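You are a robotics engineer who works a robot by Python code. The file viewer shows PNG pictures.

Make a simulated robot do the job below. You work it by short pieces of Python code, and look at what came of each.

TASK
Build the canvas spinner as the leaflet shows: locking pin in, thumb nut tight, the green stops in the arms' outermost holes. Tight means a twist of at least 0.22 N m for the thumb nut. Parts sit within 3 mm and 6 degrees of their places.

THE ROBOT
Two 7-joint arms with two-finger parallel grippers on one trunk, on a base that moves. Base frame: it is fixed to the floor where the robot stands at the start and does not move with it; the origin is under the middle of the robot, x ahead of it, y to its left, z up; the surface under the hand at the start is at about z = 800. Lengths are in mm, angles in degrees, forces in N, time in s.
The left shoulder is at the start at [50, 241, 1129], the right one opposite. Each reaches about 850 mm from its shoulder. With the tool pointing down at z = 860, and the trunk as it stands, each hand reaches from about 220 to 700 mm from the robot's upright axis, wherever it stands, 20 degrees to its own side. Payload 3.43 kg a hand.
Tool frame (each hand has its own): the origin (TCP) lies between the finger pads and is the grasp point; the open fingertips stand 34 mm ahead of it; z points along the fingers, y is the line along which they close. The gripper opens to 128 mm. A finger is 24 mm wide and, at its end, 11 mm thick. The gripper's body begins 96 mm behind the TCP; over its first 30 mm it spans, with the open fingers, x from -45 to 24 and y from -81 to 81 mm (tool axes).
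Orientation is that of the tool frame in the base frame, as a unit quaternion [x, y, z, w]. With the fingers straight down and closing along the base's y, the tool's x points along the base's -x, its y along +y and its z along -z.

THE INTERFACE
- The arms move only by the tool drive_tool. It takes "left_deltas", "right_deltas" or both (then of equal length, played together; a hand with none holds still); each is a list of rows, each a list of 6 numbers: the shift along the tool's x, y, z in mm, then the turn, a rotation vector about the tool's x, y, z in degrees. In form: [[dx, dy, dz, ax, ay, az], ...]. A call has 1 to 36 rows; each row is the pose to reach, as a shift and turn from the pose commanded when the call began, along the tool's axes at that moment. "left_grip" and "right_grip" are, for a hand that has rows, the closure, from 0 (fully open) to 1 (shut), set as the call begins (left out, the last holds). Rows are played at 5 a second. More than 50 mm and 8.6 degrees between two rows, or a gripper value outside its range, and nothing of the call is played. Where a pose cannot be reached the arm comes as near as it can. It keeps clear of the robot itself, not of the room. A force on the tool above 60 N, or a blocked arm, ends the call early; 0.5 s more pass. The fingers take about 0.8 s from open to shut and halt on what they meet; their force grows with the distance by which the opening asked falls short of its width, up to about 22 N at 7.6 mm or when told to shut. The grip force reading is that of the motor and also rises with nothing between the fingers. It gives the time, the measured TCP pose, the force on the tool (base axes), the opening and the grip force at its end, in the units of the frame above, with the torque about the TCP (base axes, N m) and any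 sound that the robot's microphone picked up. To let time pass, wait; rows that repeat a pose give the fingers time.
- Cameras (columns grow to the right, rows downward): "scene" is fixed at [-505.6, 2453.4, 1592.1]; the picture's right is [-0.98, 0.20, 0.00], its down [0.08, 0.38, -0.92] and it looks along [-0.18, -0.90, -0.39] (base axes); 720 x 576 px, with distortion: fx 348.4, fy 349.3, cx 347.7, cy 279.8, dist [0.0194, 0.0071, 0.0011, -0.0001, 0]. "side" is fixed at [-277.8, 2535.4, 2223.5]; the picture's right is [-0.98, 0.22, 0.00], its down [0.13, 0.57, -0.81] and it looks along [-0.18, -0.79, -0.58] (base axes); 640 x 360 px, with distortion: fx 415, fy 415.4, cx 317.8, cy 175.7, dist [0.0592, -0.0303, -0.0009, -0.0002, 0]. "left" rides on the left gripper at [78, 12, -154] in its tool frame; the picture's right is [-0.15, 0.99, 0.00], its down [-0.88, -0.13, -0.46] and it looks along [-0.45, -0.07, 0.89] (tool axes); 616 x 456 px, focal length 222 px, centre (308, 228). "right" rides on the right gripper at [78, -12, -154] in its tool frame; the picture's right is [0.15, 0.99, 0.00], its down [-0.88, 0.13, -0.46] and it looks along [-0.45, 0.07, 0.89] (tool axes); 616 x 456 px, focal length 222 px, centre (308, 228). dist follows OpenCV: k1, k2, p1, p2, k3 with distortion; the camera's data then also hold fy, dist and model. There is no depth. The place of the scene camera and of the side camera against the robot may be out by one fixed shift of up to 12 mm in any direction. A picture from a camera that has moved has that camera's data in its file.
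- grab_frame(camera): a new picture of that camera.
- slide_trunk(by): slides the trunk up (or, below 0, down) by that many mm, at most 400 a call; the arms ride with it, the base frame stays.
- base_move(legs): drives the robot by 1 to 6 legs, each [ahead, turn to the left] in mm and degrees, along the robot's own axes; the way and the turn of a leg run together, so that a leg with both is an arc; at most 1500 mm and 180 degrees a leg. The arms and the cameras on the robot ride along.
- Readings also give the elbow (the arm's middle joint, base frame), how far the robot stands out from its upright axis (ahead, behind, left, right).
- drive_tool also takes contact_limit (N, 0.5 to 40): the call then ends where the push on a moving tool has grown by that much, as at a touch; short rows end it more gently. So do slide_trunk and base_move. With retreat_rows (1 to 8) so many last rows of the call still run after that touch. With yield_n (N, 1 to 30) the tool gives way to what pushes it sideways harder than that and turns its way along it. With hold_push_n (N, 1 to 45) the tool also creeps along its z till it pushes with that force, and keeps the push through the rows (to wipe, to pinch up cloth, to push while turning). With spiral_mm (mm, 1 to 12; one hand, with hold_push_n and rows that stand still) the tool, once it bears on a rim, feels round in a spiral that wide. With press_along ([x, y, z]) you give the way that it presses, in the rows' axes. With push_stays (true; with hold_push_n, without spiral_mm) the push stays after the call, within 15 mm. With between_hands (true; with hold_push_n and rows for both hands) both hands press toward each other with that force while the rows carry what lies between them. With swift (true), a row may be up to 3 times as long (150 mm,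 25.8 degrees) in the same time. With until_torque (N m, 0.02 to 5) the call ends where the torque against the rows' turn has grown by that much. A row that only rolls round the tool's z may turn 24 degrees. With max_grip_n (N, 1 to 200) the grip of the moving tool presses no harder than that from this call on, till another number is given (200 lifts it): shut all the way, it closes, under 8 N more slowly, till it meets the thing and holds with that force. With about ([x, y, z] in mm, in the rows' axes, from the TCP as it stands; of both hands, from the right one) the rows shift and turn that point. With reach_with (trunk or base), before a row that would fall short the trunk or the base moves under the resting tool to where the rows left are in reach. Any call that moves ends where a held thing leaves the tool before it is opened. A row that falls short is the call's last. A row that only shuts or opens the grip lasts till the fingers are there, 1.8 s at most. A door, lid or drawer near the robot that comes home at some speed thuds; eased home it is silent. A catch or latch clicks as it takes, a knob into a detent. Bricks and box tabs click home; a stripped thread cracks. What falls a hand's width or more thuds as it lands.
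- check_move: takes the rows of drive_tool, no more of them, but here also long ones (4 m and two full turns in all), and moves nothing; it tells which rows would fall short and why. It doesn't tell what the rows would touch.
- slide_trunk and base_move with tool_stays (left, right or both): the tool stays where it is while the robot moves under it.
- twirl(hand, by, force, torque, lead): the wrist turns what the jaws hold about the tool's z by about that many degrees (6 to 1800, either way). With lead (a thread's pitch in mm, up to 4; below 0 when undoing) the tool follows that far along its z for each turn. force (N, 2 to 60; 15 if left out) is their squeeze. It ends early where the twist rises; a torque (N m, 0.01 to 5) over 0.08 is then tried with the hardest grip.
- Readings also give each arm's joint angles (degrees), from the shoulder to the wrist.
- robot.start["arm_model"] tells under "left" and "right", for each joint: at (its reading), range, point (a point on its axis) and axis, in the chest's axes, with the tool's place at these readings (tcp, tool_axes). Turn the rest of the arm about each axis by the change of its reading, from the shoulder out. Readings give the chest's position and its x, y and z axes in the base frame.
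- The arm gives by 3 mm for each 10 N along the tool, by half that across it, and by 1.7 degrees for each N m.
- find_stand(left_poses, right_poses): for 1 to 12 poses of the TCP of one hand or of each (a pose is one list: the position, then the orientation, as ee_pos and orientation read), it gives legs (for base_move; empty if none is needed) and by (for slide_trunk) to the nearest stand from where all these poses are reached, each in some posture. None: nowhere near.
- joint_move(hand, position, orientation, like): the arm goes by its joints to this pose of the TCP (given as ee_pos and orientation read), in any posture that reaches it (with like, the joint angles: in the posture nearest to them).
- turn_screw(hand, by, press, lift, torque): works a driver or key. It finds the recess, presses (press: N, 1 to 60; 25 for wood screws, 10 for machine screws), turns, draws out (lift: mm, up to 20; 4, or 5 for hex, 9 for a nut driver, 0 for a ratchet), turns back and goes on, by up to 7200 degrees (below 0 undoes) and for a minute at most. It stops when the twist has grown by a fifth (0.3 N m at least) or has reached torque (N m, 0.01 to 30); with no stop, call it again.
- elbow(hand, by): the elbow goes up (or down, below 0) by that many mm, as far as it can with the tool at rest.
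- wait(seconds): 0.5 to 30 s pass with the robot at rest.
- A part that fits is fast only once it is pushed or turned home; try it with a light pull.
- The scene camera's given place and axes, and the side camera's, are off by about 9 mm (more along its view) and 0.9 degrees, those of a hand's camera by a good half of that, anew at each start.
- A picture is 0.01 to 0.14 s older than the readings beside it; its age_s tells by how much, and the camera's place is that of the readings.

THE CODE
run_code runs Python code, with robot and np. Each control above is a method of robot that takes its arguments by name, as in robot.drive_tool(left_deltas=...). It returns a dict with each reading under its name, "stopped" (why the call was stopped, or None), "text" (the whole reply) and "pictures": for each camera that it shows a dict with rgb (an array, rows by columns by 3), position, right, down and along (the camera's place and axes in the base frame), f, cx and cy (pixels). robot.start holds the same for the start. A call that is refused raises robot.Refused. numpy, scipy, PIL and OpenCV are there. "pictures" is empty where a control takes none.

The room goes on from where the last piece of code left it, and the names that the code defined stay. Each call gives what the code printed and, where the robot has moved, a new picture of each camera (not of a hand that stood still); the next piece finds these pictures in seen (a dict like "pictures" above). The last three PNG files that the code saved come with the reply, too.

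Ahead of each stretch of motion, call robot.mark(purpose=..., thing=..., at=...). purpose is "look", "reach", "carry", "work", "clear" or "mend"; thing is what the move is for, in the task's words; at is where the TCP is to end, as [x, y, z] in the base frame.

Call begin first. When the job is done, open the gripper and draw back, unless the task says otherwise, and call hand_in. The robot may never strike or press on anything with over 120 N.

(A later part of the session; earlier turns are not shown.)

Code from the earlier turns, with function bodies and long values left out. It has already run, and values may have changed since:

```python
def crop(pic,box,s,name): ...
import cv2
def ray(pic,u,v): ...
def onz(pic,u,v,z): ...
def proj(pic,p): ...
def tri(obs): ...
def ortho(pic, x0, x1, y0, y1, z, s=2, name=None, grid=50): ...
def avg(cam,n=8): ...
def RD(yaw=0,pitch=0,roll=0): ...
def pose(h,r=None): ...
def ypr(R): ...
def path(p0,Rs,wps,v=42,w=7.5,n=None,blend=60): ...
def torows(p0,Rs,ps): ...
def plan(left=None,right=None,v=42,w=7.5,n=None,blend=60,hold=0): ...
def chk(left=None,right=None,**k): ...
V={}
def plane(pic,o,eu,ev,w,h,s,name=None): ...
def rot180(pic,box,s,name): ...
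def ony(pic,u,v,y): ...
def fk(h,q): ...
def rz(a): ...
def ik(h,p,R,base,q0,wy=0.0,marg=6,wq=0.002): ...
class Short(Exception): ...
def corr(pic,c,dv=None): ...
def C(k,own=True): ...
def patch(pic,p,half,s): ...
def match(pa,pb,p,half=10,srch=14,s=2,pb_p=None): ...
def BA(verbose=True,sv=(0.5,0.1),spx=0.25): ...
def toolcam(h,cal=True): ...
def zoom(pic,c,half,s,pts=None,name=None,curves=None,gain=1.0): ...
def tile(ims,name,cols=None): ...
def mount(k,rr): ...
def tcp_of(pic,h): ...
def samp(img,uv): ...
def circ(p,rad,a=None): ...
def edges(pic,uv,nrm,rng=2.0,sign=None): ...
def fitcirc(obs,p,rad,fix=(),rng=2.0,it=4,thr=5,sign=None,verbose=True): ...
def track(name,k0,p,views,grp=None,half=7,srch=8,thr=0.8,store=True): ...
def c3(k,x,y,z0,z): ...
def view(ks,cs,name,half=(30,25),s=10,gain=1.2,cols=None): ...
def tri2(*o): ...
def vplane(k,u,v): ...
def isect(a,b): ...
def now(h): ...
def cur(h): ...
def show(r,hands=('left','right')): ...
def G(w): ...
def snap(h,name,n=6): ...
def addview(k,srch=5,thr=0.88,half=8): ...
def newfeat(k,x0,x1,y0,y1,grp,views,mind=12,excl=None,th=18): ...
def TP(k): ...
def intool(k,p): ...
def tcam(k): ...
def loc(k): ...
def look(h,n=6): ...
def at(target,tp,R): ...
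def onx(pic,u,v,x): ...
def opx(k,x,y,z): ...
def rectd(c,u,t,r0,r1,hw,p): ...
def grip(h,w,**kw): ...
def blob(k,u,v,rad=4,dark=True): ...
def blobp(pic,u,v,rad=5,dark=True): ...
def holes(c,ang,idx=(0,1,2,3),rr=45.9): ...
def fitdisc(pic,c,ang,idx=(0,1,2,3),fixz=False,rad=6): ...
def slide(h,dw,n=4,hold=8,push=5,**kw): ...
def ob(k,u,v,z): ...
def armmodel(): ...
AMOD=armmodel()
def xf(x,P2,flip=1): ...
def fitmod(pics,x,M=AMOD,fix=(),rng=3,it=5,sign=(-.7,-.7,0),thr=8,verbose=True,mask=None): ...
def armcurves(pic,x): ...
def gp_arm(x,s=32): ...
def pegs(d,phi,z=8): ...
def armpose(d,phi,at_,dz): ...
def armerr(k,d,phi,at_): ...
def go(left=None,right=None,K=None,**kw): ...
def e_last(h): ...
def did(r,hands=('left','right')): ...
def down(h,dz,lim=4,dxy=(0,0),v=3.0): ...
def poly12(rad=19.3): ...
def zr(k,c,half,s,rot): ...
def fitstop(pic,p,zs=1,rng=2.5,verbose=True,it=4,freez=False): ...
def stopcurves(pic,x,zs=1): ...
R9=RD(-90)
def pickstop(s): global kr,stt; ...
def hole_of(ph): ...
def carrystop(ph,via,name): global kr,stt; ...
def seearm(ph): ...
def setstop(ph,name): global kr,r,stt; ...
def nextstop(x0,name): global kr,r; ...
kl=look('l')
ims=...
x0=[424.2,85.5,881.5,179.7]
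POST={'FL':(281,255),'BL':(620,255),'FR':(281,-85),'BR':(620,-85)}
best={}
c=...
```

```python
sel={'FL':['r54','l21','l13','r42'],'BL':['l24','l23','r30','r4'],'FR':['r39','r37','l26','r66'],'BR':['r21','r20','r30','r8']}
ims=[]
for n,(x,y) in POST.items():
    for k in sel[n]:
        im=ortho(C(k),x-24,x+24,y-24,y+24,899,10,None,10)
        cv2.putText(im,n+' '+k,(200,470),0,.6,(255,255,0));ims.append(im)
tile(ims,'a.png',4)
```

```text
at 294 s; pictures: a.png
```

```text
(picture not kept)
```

```python
def postsegs(d):
    b,a1,a2,a3,l=d  # block, outer lip, slot end, inner lip end, lip end
    S=[((0,1),(0,l-1),(-1,0)),((a1,b+1.5),(a1,l-1),(1,0)),((a2,b+1.5),(a2,l-1),(-1,0)),((a3,b+2.5),(a3,l-1),(1,0)),
       ((1,l),(a1-1,l),(0,1)),((a2+1,l),(a3-1,l),(0,1)),((a1+1.5,b),(a2-1.5,b),(0,1))]
    N=[14,7,7,6,5,3,3]
    out=[]
    for (p,q,n),m in zip(S,N):
        for t in np.linspace(0,1,m):
            x=np.array(p)*(1-t)+np.array(q)*t
            out.append([x[0],x[1],n[0],n[1]]);out.append([x[1],x[0],n[1],n[0]])
    return np.array(out)
PANG={'FR':0,'BR':90,'BL':180,'FL':270}
PD=np.array([18.3,8.7,14.1,19.1,29.8])
PX={'FR':[270.5,-94.5,896.4,0],'BR':[630.3,-94.5,896.4,90],'BL':[630.3,264.8,896.4,180],'FL':[270.5,264.8,896.4,270]}
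SELP={'FL':['r54','l21','r53','l20','r52','r51','l13','r42','r40','l11'],'BL':['l24','l23','r30','r29','r28','r4','r2','r53','r54','r35','r34'],'FR':['r39','r37','l26','l25','r66','r65','r64'],'BR':['r21','r22','r20','r30','r29','r28','r66','r64']}
for n in PX:
    print(n)
    PX[n]=fitmod([C(k) for k in SELP[n]],PX[n],M=postsegs(PD),fix='a',rng=1.6,sign=(-.6,-.6,-.4))
    for k in SELP[n]:
        print('   ',k,end=' ');fitmod([C(k)],PX[n],M=postsegs(PD),fix='az',rng=1.6,sign=(-.6,-.6,-.4))
ims=[]
for n,(x,y) in POST.items():
    for k in SELP[n][:4]:
        im=ortho(C(k),x-24,x+24,y-24,y+24,PX[n][2],10,None,10)
        for P in xf(PX[n],postsegs(PD)[:,:2]): cv2.circle(im,(int((y+24-P[1])*10),int((x+24-P[0])*10)),2,(0,255,255),-1)
        cv2.putText(im,n+' '+k,(200,470),0,.6,(255,255,0));ims.append(im)
tile(ims,'a.png',4)
```

```text
FR
model [270.74 -93.42 896.23   0.  ] n 625 med 0.31
    r39 model [270.56 -93.35 896.23   0.  ] n 90 med 0.42
    r37 model [270.69 -93.48 896.23   0.  ] n 89 med 0.4
    l26 model [270.87 -93.37 896.23   0.  ] n 90 med 0.49
    l25 model [270.88 -93.42 896.23   0.  ] n 90 med 0.45
    r66 model [270.69 -93.51 896.23   0.  ] n 90 med 0.3
    r65 model [270.85 -93.48 896.23   0.  ] n 89 med 0.29
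    r64 model [270.84 -93.38 896.23   0.  ] n 89 med 0.29
BR
model [629.29 -94.08 896.3   90.  ] n 690 med 0.3
    r21 model [629.41 -93.98 896.3   90.  ] n 90 med 0.5
    r22 model [629.29 -94.06 896.3   90.  ] n 90 med 0.63
    r20 model [629.3  -94.13 896.3   90.  ] n 90 med 0.4
    r30 model [629.41 -93.93 896.3   90.  ] n 87 med 0.3
    r29 model [629.27 -94.   896.3   90.  ] n 89 med 0.3
    r28 model [629.15 -94.25 896.3   90.  ] n 89 med 0.37
    r66 model [628.96 -94.06 896.3   90.  ] n 77 med 0.28
    r64 model [629.19 -93.9  896.3   90.  ] n 83 med 0.26
BL
model [629.44 264.58 896.07 180.  ] n 894 med 0.41
    l24 model [629.43 264.62 896.07 180.  ] n 77 med 0.44
    l23 model [629.52 264.77 896.07 180.  ] n 87 med 0.49
    r30 model [629.4  264.21 896.07 180.  ] n 75 med 0.41
    r29 model [629.4  264.3  896.07 180.  ] n 90 med 0.5
    r28 model [629.28 264.48 896.07 180.  ] n 90 med 0.6
    r4 model [629.48 264.4  896.07 180.  ] n 90 med 0.58
    r2 model [629.56 264.94 896.07 180.  ] n 90 med 0.45
    r53 model [629.29 264.69 896.07 180.  ] n 76 med 0.23
    r54 model [629.5  264.43 896.07 180.  ] n 78 med 0.23
    r35 model [629.69 264.56 896.07 180.  ] n 66 med 0.31
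    r34 model [629.61 264.57 896.07 180.  ] n 78 med 0.3
FL
model [271.23 264.56 896.31 270.  ] n 880 med 0.39
    r54 model [271.26 264.42 896.31 270.  ] n 89 med 0.3
    l21 model [271.32 264.5  896.31 270.  ] n 90 med 0.5
    r53 model [271.46 264.63 896.31 270.  ] n 90 med 0.31
    l20 model [271.44 264.59 896.31 270.  ] n 90 med 0.54
    r52 model [271.25 264.49 896.31 270.  ] n 88 med 0.29
    r51 model [271.59 264.72 896.31 270.  ] n 89 med 0.3
    l13 model [271.58 263.22 896.31 270.  ] n 87 med 0.4
    r42 model [270.99 264.42 896.31 270.  ] n 87 med 0.23
    r40 model [270.91 264.28 896.31 270.  ] n 86 med 0.29
    l11 model [270.99 265.12 896.31 270.  ] n 90 med 0.3
at 294 s; pictures: a.png
```

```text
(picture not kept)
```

```python
WE={'W1a':(354,290.8),'W1b':(677,290.8),'W2a':(298,305.8),'W2b':(619,305.8),'W3a':(672,18),'W3b':(672,-300),'W4a':(295,-375.5),'W4b':(616,-375.5)}
def bestviews(P,nmax=8,vmax=275):
    L=[];P=np.array(P,float)
    for k in V:
        c=C(k);d=P-np.array(c['position'])
        if d@np.array(c['along'])<30: continue
        uv=proj(c,P)[0]
        if 10<uv[0]<606 and 10<uv[1]<(vmax if 80<uv[0]<490 else 330):
            J=np.array([proj(c,P+e)[0]-uv for e in np.eye(3)[:2]]);sv=np.linalg.svd(J)[1]
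            L.append((round(float(sv.min()),2),k,np.round(uv).astype(int).tolist(),np.round(c['position']).astype(int).tolist()))
    L.sort(reverse=True);return L[:nmax]
BW={}
for n,(x,y) in WE.items():
    BW[n]=bestviews([x,y,910],12);print(n);[print('  ',l) for l in BW[n]]
```

```text
W1a
   (1.58, 'l20', [104, 12], [464, 222, 1083])
   (1.52, 'r54', [171, 60], [444, 275, 1079])
   (1.49, 'r53', [160, 61], [452, 275, 1081])
   (1.38, 'r52', [171, 64], [452, 274, 1095])
   (1.35, 'r51', [185, 67], [446, 275, 1100])
   (1.17, 'l26', [592, 127], [316, 102, 1072])
   (1.11, 'l25', [578, 131], [313, 101, 1084])
   (1.05, 'l28', [145, 67], [412, 425, 1148])
   (0.96, 'r5', [597, 195], [365, 67, 1071])
   (0.93, 'l4', [180, 51], [428, 411, 1195])
   (0.91, 'l3', [349, 90], [369, 242, 1195])
   (0.75, 'l34', [195, 81], [411, 424, 1247])
W1b
   (1.01, 'r52', [599, 143], [452, 274, 1095])
   (0.97, 'r51', [598, 147], [446, 275, 1100])
   (0.54, 'r45', [38, 298], [477, 4, 1090])
   (0.54, 'r44', [39, 301], [477, 3, 1090])
   (0.46, 'l1', [446, 140], [469, 77, 1234])
W2a
   (1.52, 'r53', [57, 11], [452, 275, 1081])
   (1.41, 'r52', [78, 19], [452, 274, 1095])
   (1.38, 'r51', [95, 22], [446, 275, 1100])
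   (1.02, 'l3', [361, 20], [369, 242, 1195])
   (0.94, 'l13', [75, 280], [282, 498, 1033])
   (0.94, 'l12', [76, 280], [282, 498, 1033])
   (0.84, 'l34', [188, 21], [411, 424, 1247])
   (0.84, 'l33', [188, 21], [411, 424, 1247])
   (0.84, 'l32', [188, 21], [411, 424, 1247])
   (0.84, 'l31', [188, 21], [411, 424, 1247])
   (0.84, 'l30', [188, 21], [411, 424, 1247])
   (0.84, 'l29', [188, 21], [411, 424, 1246])
W2b
   (1.52, 'l24', [156, 253], [526, 333, 1003])
   (1.32, 'l23', [187, 226], [526, 333, 1034])
   (1.24, 'r53', [563, 109], [452, 275, 1081])
   (1.22, 'r54', [574, 115], [444, 275, 1079])
   (1.17, 'r52', [543, 108], [452, 274, 1095])
   (1.13, 'r51', [543, 112], [446, 275, 1100])
   (1.04, 'r4', [601, 299], [578, 115, 1008])
   (1.03, 'r3', [601, 298], [578, 115, 1008])
   (0.95, 'r2', [544, 265], [577, 114, 1043])
   (0.92, 'l5', [14, 273], [553, 520, 1032])
   (0.58, 'r43', [62, 291], [490, 11, 1094])
   (0.55, 'l1', [470, 99], [469, 77, 1234])
W3a
   (1.35, 'r4', [78, 249], [578, 115, 1008])
   (1.35, 'r3', [78, 249], [578, 115, 1008])
   (1.26, 'l2', [188, 46], [611, 97, 1110])
   (1.17, 'r2', [129, 220], [577, 114, 1043])
   (0.85, 'r66', [564, 223], [443, 63, 1082])
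   (0.83, 'r65', [555, 217], [444, 65, 1094])
   (0.83, 'r46', [562, 221], [483, 163, 1089])
   (0.81, 'r64', [544, 216], [445, 64, 1100])
   (0.8, 'r47', [557, 229], [480, 164, 1089])
   (0.75, 'r25', [543, 277], [445, 112, 1069])
   (0.73, 'r24', [531, 269], [444, 113, 1080])
   (0.71, 'r23', [521, 266], [446, 114, 1087])
W3b
   (1.32, 'r15', [418, 196], [594, -263, 1051])
   (1.31, 'r16', [418, 197], [593, -263, 1050])
   (1.18, 'r14', [401, 187], [596, -263, 1075])
   (1.13, 'r57', [511, 211], [525, -264, 1053])
   (1.13, 'r56', [512, 209], [525, -266, 1053])
   (1.04, 'r13', [393, 181], [591, -264, 1104])
   (0.97, 'r50', [605, 223], [453, -264, 1052])
   (0.97, 'r49', [605, 223], [453, -264, 1052])
   (0.94, 'r55', [465, 192], [524, -263, 1102])
   (0.84, 'r48', [544, 202], [451, -264, 1103])
   (0.78, 'r31', [562, 296], [450, -205, 1046])
   (0.35, 'l1', [103, 196], [469, 77, 1234])
W4a
   (1.01, 'r69', [263, 266], [315, -264, 1054])
   (1.01, 'r68', [262, 266], [315, -264, 1054])
   (0.99, 'r63', [175, 254], [383, -264, 1054])
   (0.99, 'r62', [174, 255], [384, -263, 1053])
   (0.95, 'r50', [77, 243], [453, -264, 1052])
   (0.95, 'r49', [77, 243], [453, -264, 1052])
   (0.88, 'r67', [273, 236], [313, -265, 1101])
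   (0.86, 'r61', [203, 227], [382, -263, 1102])
   (0.82, 'r48', [131, 217], [451, -264, 1103])
   (0.79, 'r55', [45, 205], [524, -263, 1102])
   (0.64, 'r0', [112, 172], [191, -134, 1197])
   (0.39, 'l0', [73, 200], [216, 94, 1315])
W4b
   (0.99, 'r16', [315, 275], [593, -263, 1050])
   (0.99, 'r15', [314, 274], [594, -263, 1051])
   (0.93, 'r14', [313, 259], [596, -263, 1075])
   (0.86, 'r13', [313, 242], [591, -264, 1104])
   (0.8, 'r55', [379, 253], [524, -263, 1102])
   (0.73, 'r48', [449, 261], [451, -264, 1103])
   (0.72, 'r63', [552, 303], [383, -264, 1054])
   (0.72, 'r62', [554, 306], [384, -263, 1053])
   (0.66, 'r61', [508, 270], [382, -263, 1102])
   (0.6, 'r67', [570, 278], [313, -265, 1101])
   (0.37, 'l1', [30, 177], [469, 77, 1234])
   (0.35, 'r1', [47, 302], [251, 33, 1197])
at 294 s; pictures: none, as the robot has not moved
```

```python
tile([V['l34']['rgb'],V['l28']['rgb'],V['r53']['rgb'],V['l3']['rgb'],V['l1']['rgb'],V['l4']['rgb'],V['r4']['rgb'],V['r13']['rgb'],V['r67']['rgb']],'a.png',3)
SW={'W1a':['l20','r54','l26','l28'],'W1b':['r52','r51','r45','l1'],'W2a':['r53','l3','l13','l34'],'W2b':['l24','l23','r53','r2'],'W3a':['r4','l2','r2','r66'],'W3b':['r15','r14','r57','r55'],'W4a':['r69','r63','r50','r67'],'W4b':['r15','r13','r55','r48']}
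for nm,names in (('b.png',['W1a','W1b','W2a','W2b']),('c.png',['W3a','W3b','W4a','W4b'])):
    ims=[]
    for n in names:
        x,y=WE[n]
        for k in SW[n]:
            im=ortho(C(k),x-24,x+24,y-24,y+24,910,10,None,10);cv2.putText(im,n+' '+k,(200,470),0,.6,(255,255,0));ims.append(im)
    tile(ims,nm,4)
```

```text
at 294 s; pictures: a.png, b.png, c.png
```

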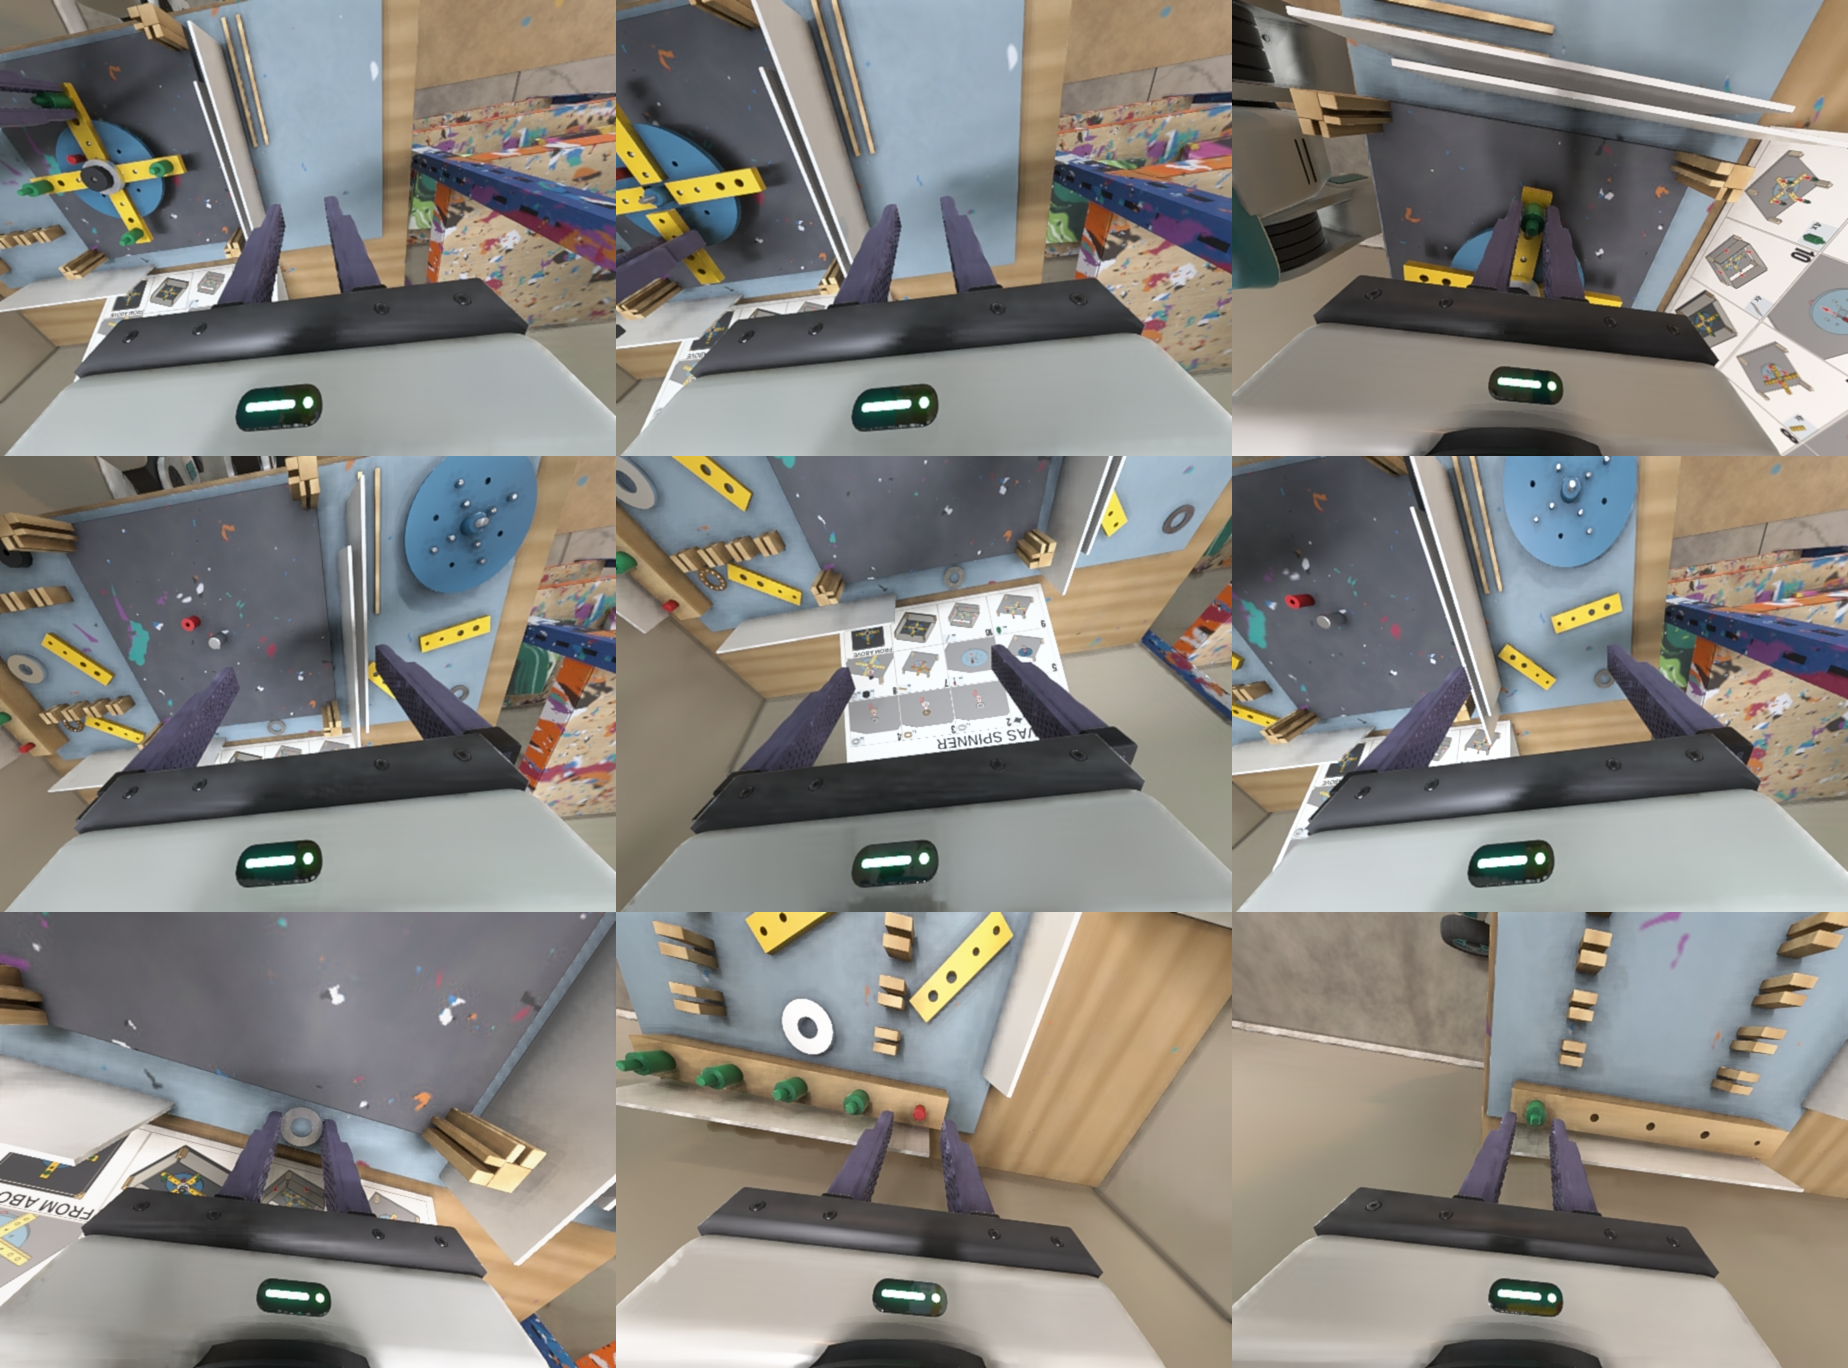

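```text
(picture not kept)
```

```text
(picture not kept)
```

```python
def wallmod(L=319.,t=4.):
    out=[]
    for s in np.linspace(-L/2+3,L/2-3,45):
        out+= [[s,t/2,0,1],[s,-t/2,0,-1]]
    for u in (-1,-.5,0,.5,1):
        out+= [[L/2,u,1,0],[-L/2,u,-1,0]]
    return np.array(out,float)
SG=(-.58,-.58,-.58)
WX={'W1':[513.5,290.8,911.3,0],'W2':[458,305.7,911.3,-0.1],'W3':[673.3,-143.7,911.3,90],'W4':[455.5,-376,911.3,0.4]}
WV={'W1':['l20','r54','r53','r52','l26','l28','l24','l23','r2','l1','l3'],'W2':['r53','r54','r52','l3','l34','l24','l23','r2','l28','l13'],'W3':['r4','l2','r2','r15','r14','r57','r55','r21','r20','r13'],'W4':['r63','r50','r67','r13','r55','r48','r61','r0','l0']}
def endfit(pics,x,L=319):
    out=[]
    for sg in (1,-1):
        v=[]
        for k,pic in pics:
            P=xf(x,np.array([[sg*L/2,u] for u in(-.8,0,.8)]));uv=proj(pic,P)
            if not((uv[:,0]>4).all() and (uv[:,0]<611).all() and (uv[:,1]>4).all() and (uv[:,1]<310).all()): continue
            d=proj(pic,xf(x,np.array([[sg*(L/2+1),u] for u in(-.8,0,.8)])))-uv;sc=np.linalg.norm(d,axis=1);n=d/sc[:,None]
            e,g=edges(pic,uv,n,2.5,SG)
            if g.min()>8: v.append((k,round(float(L/2+np.mean(((e-uv)*n).sum(1)/sc)),2),round(float(sc[0]),1)))
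        out.append(v)
    return out
for n in WX:
    print(n);WX[n]=fitmod([C(k) for k in WV[n]],WX[n],M=wallmod(),sign=SG,rng=2.5)
    for v in endfit([(k,C(k)) for k in WV[n]],WX[n]): print('    ',v)
ims=[]
for k in ('r67','r61','r48','r0'):
    ims.append(ortho(C(k),-500,400,-600,-300,0,1.0,None,50))
tile(ims,'a.png',4)
```

```text
W1
model [513.45 290.61 911.31   0.08] n 694 med 0.2
     [('l24', 160.42, 1.1), ('l23', 159.89, 1.0), ('l1', 160.03, 0.6)]
     [('l20', 159.46, 1.6), ('r54', 159.5, 1.7), ('r53', 159.22, 1.7), ('r52', 159.63, 1.5), ('l26', 159.77, 1.7), ('l28', 159.68, 1.5), ('l3', 159.78, 1.1)]
W2
model [457.51 305.59 911.35  -0.16] n 667 med 0.2
     [('r53', 159.5, 1.4), ('r54', 159.94, 1.4), ('r52', 159.63, 1.3), ('l3', 160.69, 0.5), ('l24', 159.59, 1.6), ('l23', 159.62, 1.3), ('r2', 159.63, 1.5), ('l28', 157.21, 0.6)]
     [('r53', 159.71, 1.9), ('r52', 159.95, 1.7), ('l34', 160.0, 1.2), ('l13', 159.64, 1.6)]
W3
model [ 672.23 -143.46  911.43   90.09] n 257 med 0.2
     [('l2', 159.84, 1.3), ('r2', 160.67, 1.7)]
     [('r15', 159.19, 1.5), ('r14', 159.45, 1.3), ('r57', 159.46, 1.5), ('r55', 159.64, 1.2), ('r13', 159.9, 1.2)]
W4
model [ 455.75 -376.85  911.9     0.6 ] n 615 med 0.4
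     [('r63', 160.68, 1.1), ('r50', 159.47, 1.1), ('r67', 159.19, 0.9), ('r13', 160.07, 1.0), ('r55', 160.37, 1.0), ('r48', 160.58, 0.9), ('r61', 159.92, 0.9)]
     [('r63', 160.33, 1.3), ('r50', 158.89, 1.4), ('r55', 159.56, 1.2), ('r48', 160.66, 1.1), ('r61', 160.16, 1.1), ('l0', 160.52, 0.6)]
at 294 s; pictures: a.png
```

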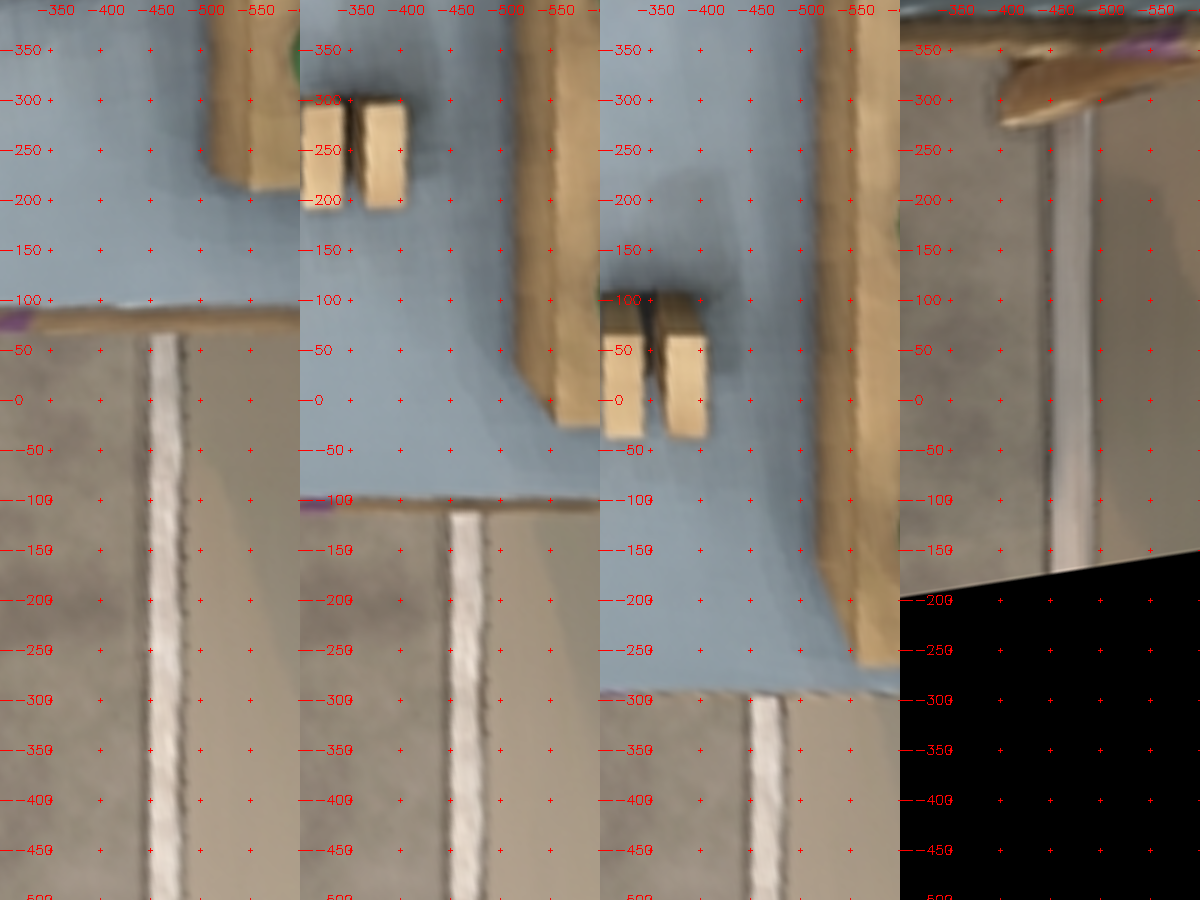

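```python
tc=tcam('r72')
for uv in ((83,322),(486,360),(128,276),(456,316)): print(uv,onz(tc,*uv,-96) if True else '')
def boxlines(pic,p,R,xs,ys,zs):
    L=[]
    for z in zs:
        P=np.array([[xs[0],ys[0],z],[xs[1],ys[0],z],[xs[1],ys[1],z],[xs[0],ys[1],z],[xs[0],ys[0],z]])
        L.append(proj(pic,P@R.T+p))
    return L
p,R=TP('r54');im=zoom(C('l33'),(110,200),(110,130),4,curves=boxlines(C('l33'),p,R,(-45,24),(-81,81),(-96,-126)))
tile([im,cv2.resize(V['l34']['rgb'],None,fx=1.7,fy=1.7)],'a.png')
```

```text
(83, 322) [ -7.8 -88.6 -96. ]
(486, 360) [ -3.5  93.4 -96. ]
(128, 276) [ 21.3 -64.4 -96. ]
(456, 316) [ 21.6  66.2 -96. ]
at 294 s; pictures: none, as the robot has not moved
```

```python
p,R=TP('r54');print(p)
cv_=boxlines(C('l33'),p,R,(-45,24),(-81,81),(-96,-126));print(cv_)
im=zoom(C('l33'),(110,200),(110,130),4,curves=cv_)
tile([im,cv2.resize(V['l34']['rgb'],None,fx=1.7,fy=1.7)],'d.png')
for k in ('scene','side'):
    g=robot.grab_frame(camera=k)['pictures'][k]
    c=proj(g,np.array([343,86,1080.]))[0]
    zoom(g,c,(60,60),8,name=k+'_z.png')
```

```text
[450.7 190.1 916.6]
[array([[  2.9, 117.4],
       [ 69.8, 103. ],
       [155.7, 250. ],
       [104.9, 257.9],
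       [  2.9, 117.4]]), array([[-41.8, 118.2],
       [ 34. , 101.6],
       [139.7, 264.7],
       [ 83.9, 273.1],
       [-41.8, 118.2]])]
at 294 s; pictures: scene_z.png, side_z.png
```

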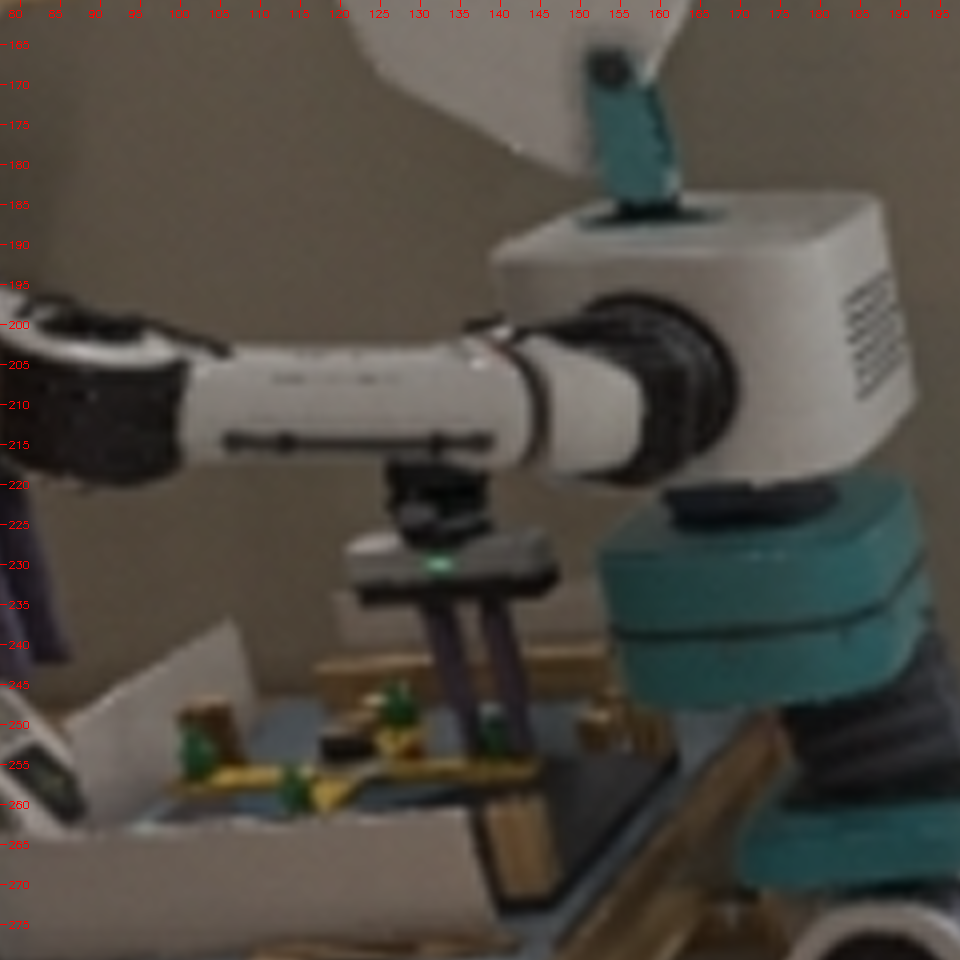

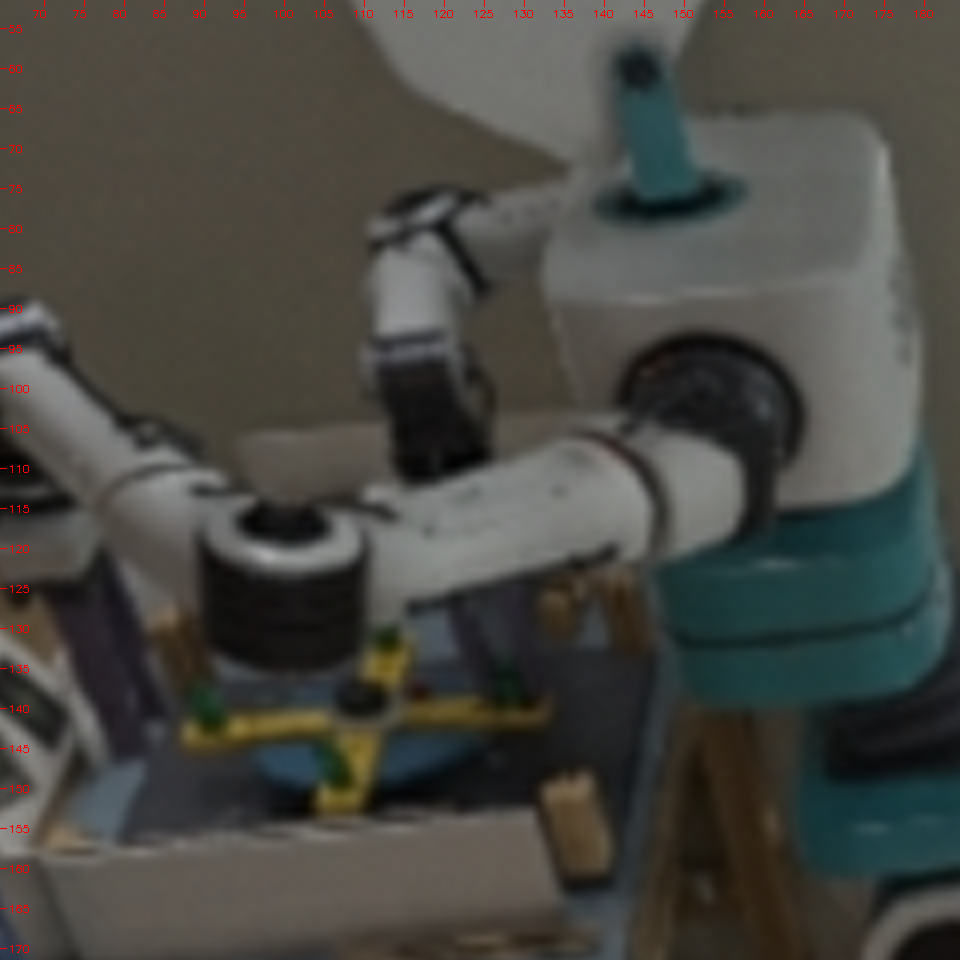

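```python
def ck(h,wps):
    p,R=cur(h);rows=torows(p,R,[(np.array(a,float),b) for a,b in wps])
    print(robot.check_move(**{h+'_deltas':rows})['text'],'\n')
R18=RD(-180)
ck('right',[([345,86,1000],R9),([672,-108,960],R9),([672,-108,895],R9),([672,-108,990],R9),([618,120,990],R9),([618,120,913],R9),([618,120,990],R9),([560,-150,1000],RD(-135)),([490,-372,960],R18),([490,-374,895],R18),([490,-374,990],R18),([485,-82,990],R18),([485,-82,913],R18)])
R0=RD(0)
ck('left',[([334,306,960],R0),([334,306,880],R0),([334,306,990],R0),([327,253,985],R0),([327,253,898],R0),([327,253,990],R0),([478,291,975],R0),([478,291,895],R0),([478,291,1030],R0),([400,180,1030],RD(-60)),([282,120,1000],R9),([282,120,913],R9)])
```

```text
every row is in reach 

left hand would fall short: row 11, 12 (row 11: the arm would meet the other arm; short by 128.0 mm and 29.0 degrees; no clear posture reaches the last pose from here; it does with the base -200.0 mm ahead and 0.0 to the left; it does with the tool turned by [-30.0, 0.0, 0.0] degrees about the base axes; with reach_with the robot looks for a place from which the rows are in reach)
at 294 s; pictures: scene, side
```

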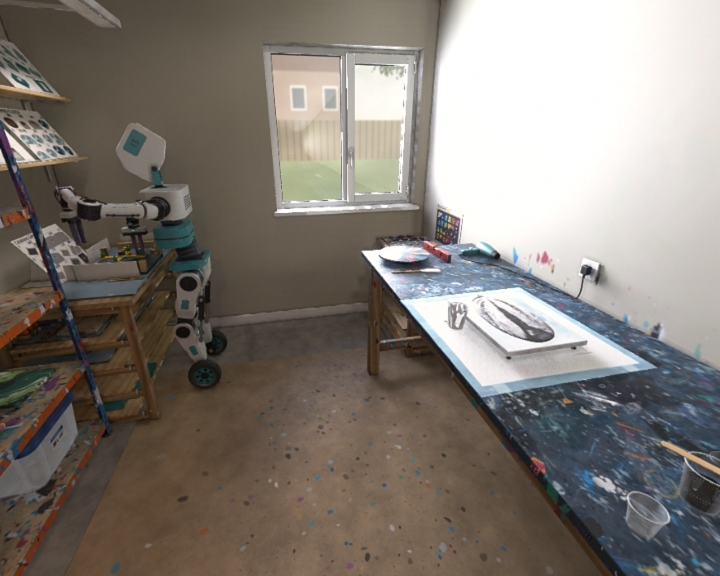

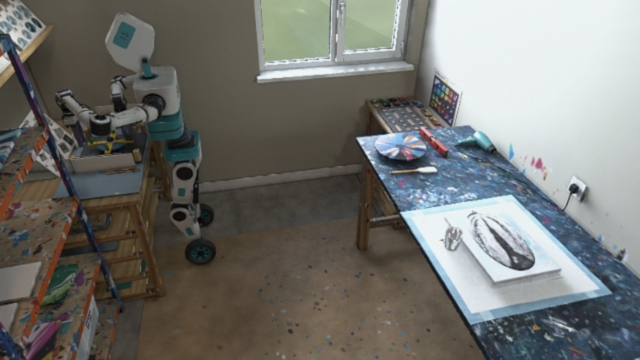

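```python
pr,Rr=cur('right')
robot.mark(purpose='reach',thing='white wall for the back slots',at=[672.3,-108.5,895.4])
r=go(right=[(pr+[0,0,72],Rr),([620,-80,985],R9),([672.3,-108.5,958],R9)],pre=1,right_grip=G(33),blend=45)
kr=look('r')
def wallcurves(pic,x,L=319.3,t=4.,H=100.):
    R=rz(x[3]) ;out=[]
    for s in (-t/2,t/2):
        P=np.array([[-L/2,s,0],[L/2,s,0],[L/2,s,-H],[-L/2,s,-H],[-L/2,s,0]])@R.T+x[:3]
        P=np.concatenate([np.linspace(a,b,20) for a,b in zip(P[:-1],P[1:])])
        ok=(P-pic['position'])@np.array(pic['along'])>15
        out.append(proj(pic,P[ok]))
    return out
w=fitmod([C(kr)],WX['W3'],M=wallmod(319.3),sign=SG,rng=2.5,fix='z');print(endfit([(kr,C(kr))],w))
zoom(C(kr),(308,170),(160,170),4,curves=wallcurves(C(kr),w),name='a.png');
```

```text
t 297.5 stopped: None
  right [ 673.37 -106.56  956.65] ypr [-89.58   0.06   0.37] (read [672.2, -106.9, 957.7] ) F [0.1, 0.2, 0.1] T [-0.02, -0.04, 0.01] open 32.6 gf 0.1
     q [ 82.  30. -80.  53. -99.  91. -67.] elbow [387.7, -208.6, 1191.1]
  chest [59.8, 165.5, 1224.1]
  view r73 (14, 0.12) TCP [ 673.1  -106.86  957.38] [-89.58   0.09   0.16]
model [ 672.11 -142.85  911.43   89.9 ] n 62 med 0.2
[[('r73', 159.66, 1.6)], []]
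at 297 s; pictures: scene, right, side, a.png
```

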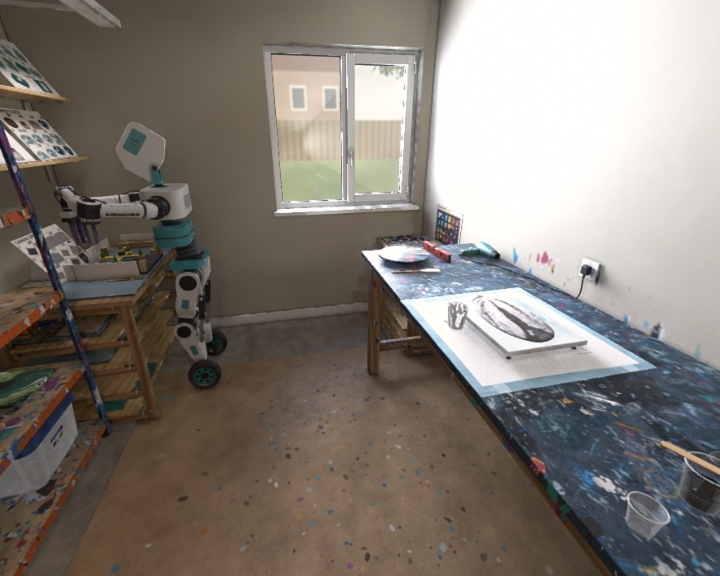

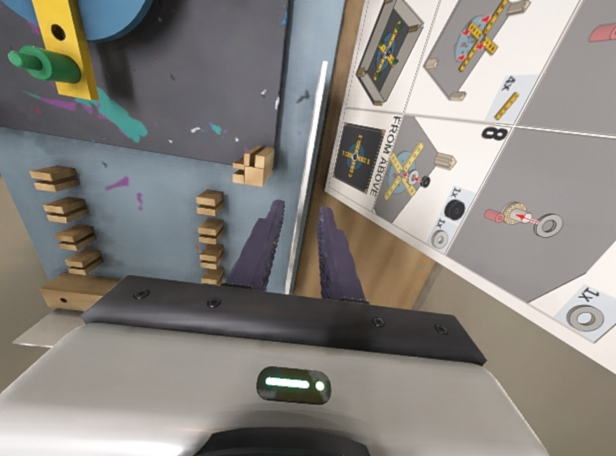

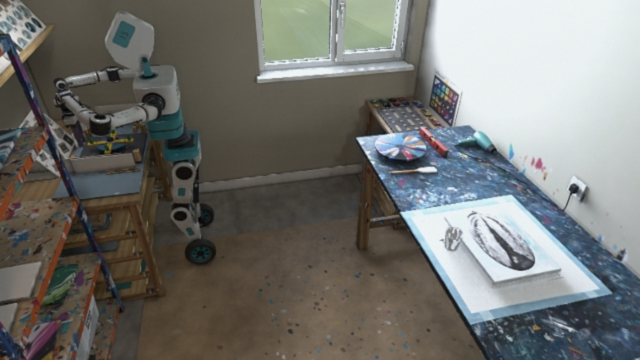

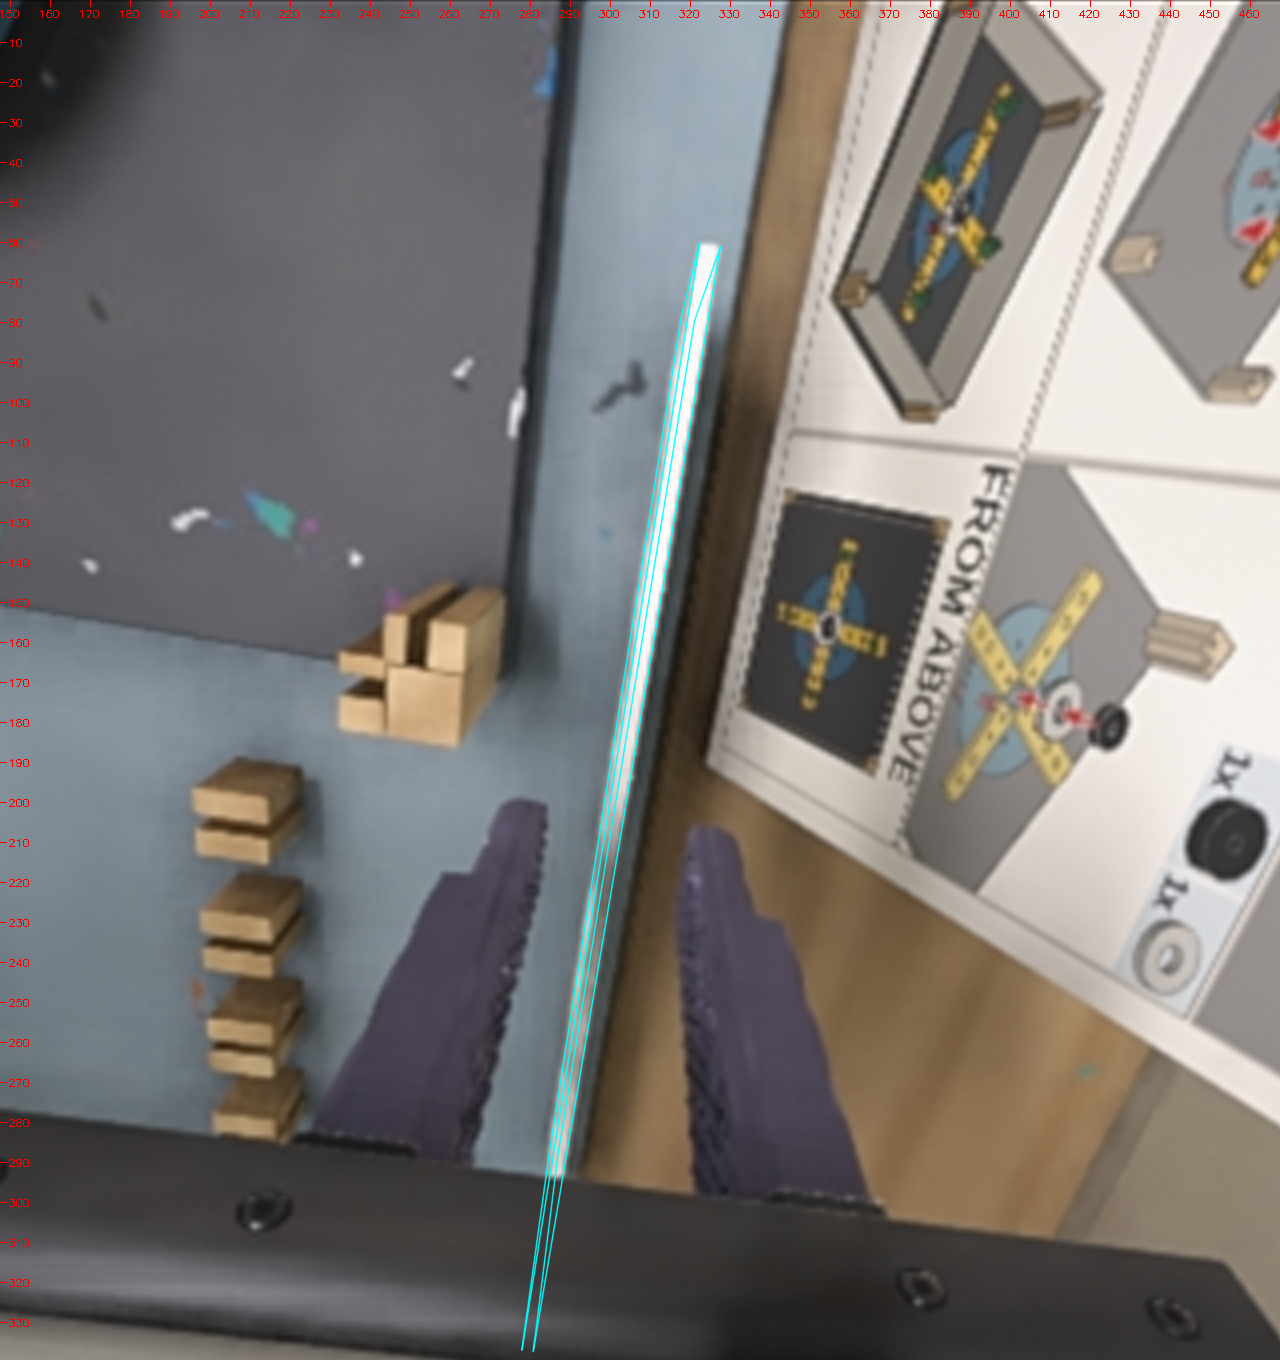

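```python
WX['W3']=np.array([672.15,-143.1,911.4,89.95])
r=go(right=[([672.15,-108,940],R9),([672.15,-108,893.4],R9)],v=18,blend=10)
kr=look('r')
w=fitmod([C(kr)],WX['W3'],M=wallmod(319.3),sign=SG,rng=2.5,fix='z');print(endfit([(kr,C(kr))],w),intool(kr,w[:3]))
zoom(C(kr),(308,150),(100,150),5,curves=wallcurves(C(kr),w),name='a.png');
```

```text
t 299.1 stopped: None
  right [ 671.43 -107.54  893.55] ypr [-90.16   0.     0.24] (read [672.3, -108.0, 894.3] ) F [0.5, 0.3, -0.1] T [0.0, 0.05, 0.0] open 32.6 gf 0.0
     q [  77.   28.  -82.   50. -100.   84.  -68.] elbow [388.7, -204.2, 1166.3]
  chest [59.8, 165.5, 1224.1]
  view r74 (12, 0.19) TCP [ 672.17 -107.53  893.75] [-90.13  -0.01   0.27]
model [ 672.07 -143.05  911.4    89.86] n 45 med 0.1
[[('r74', 159.66, 2.6)], []] [-35.5   0.1 -17.7]
at 299 s; pictures: scene, right, side, a.png
```

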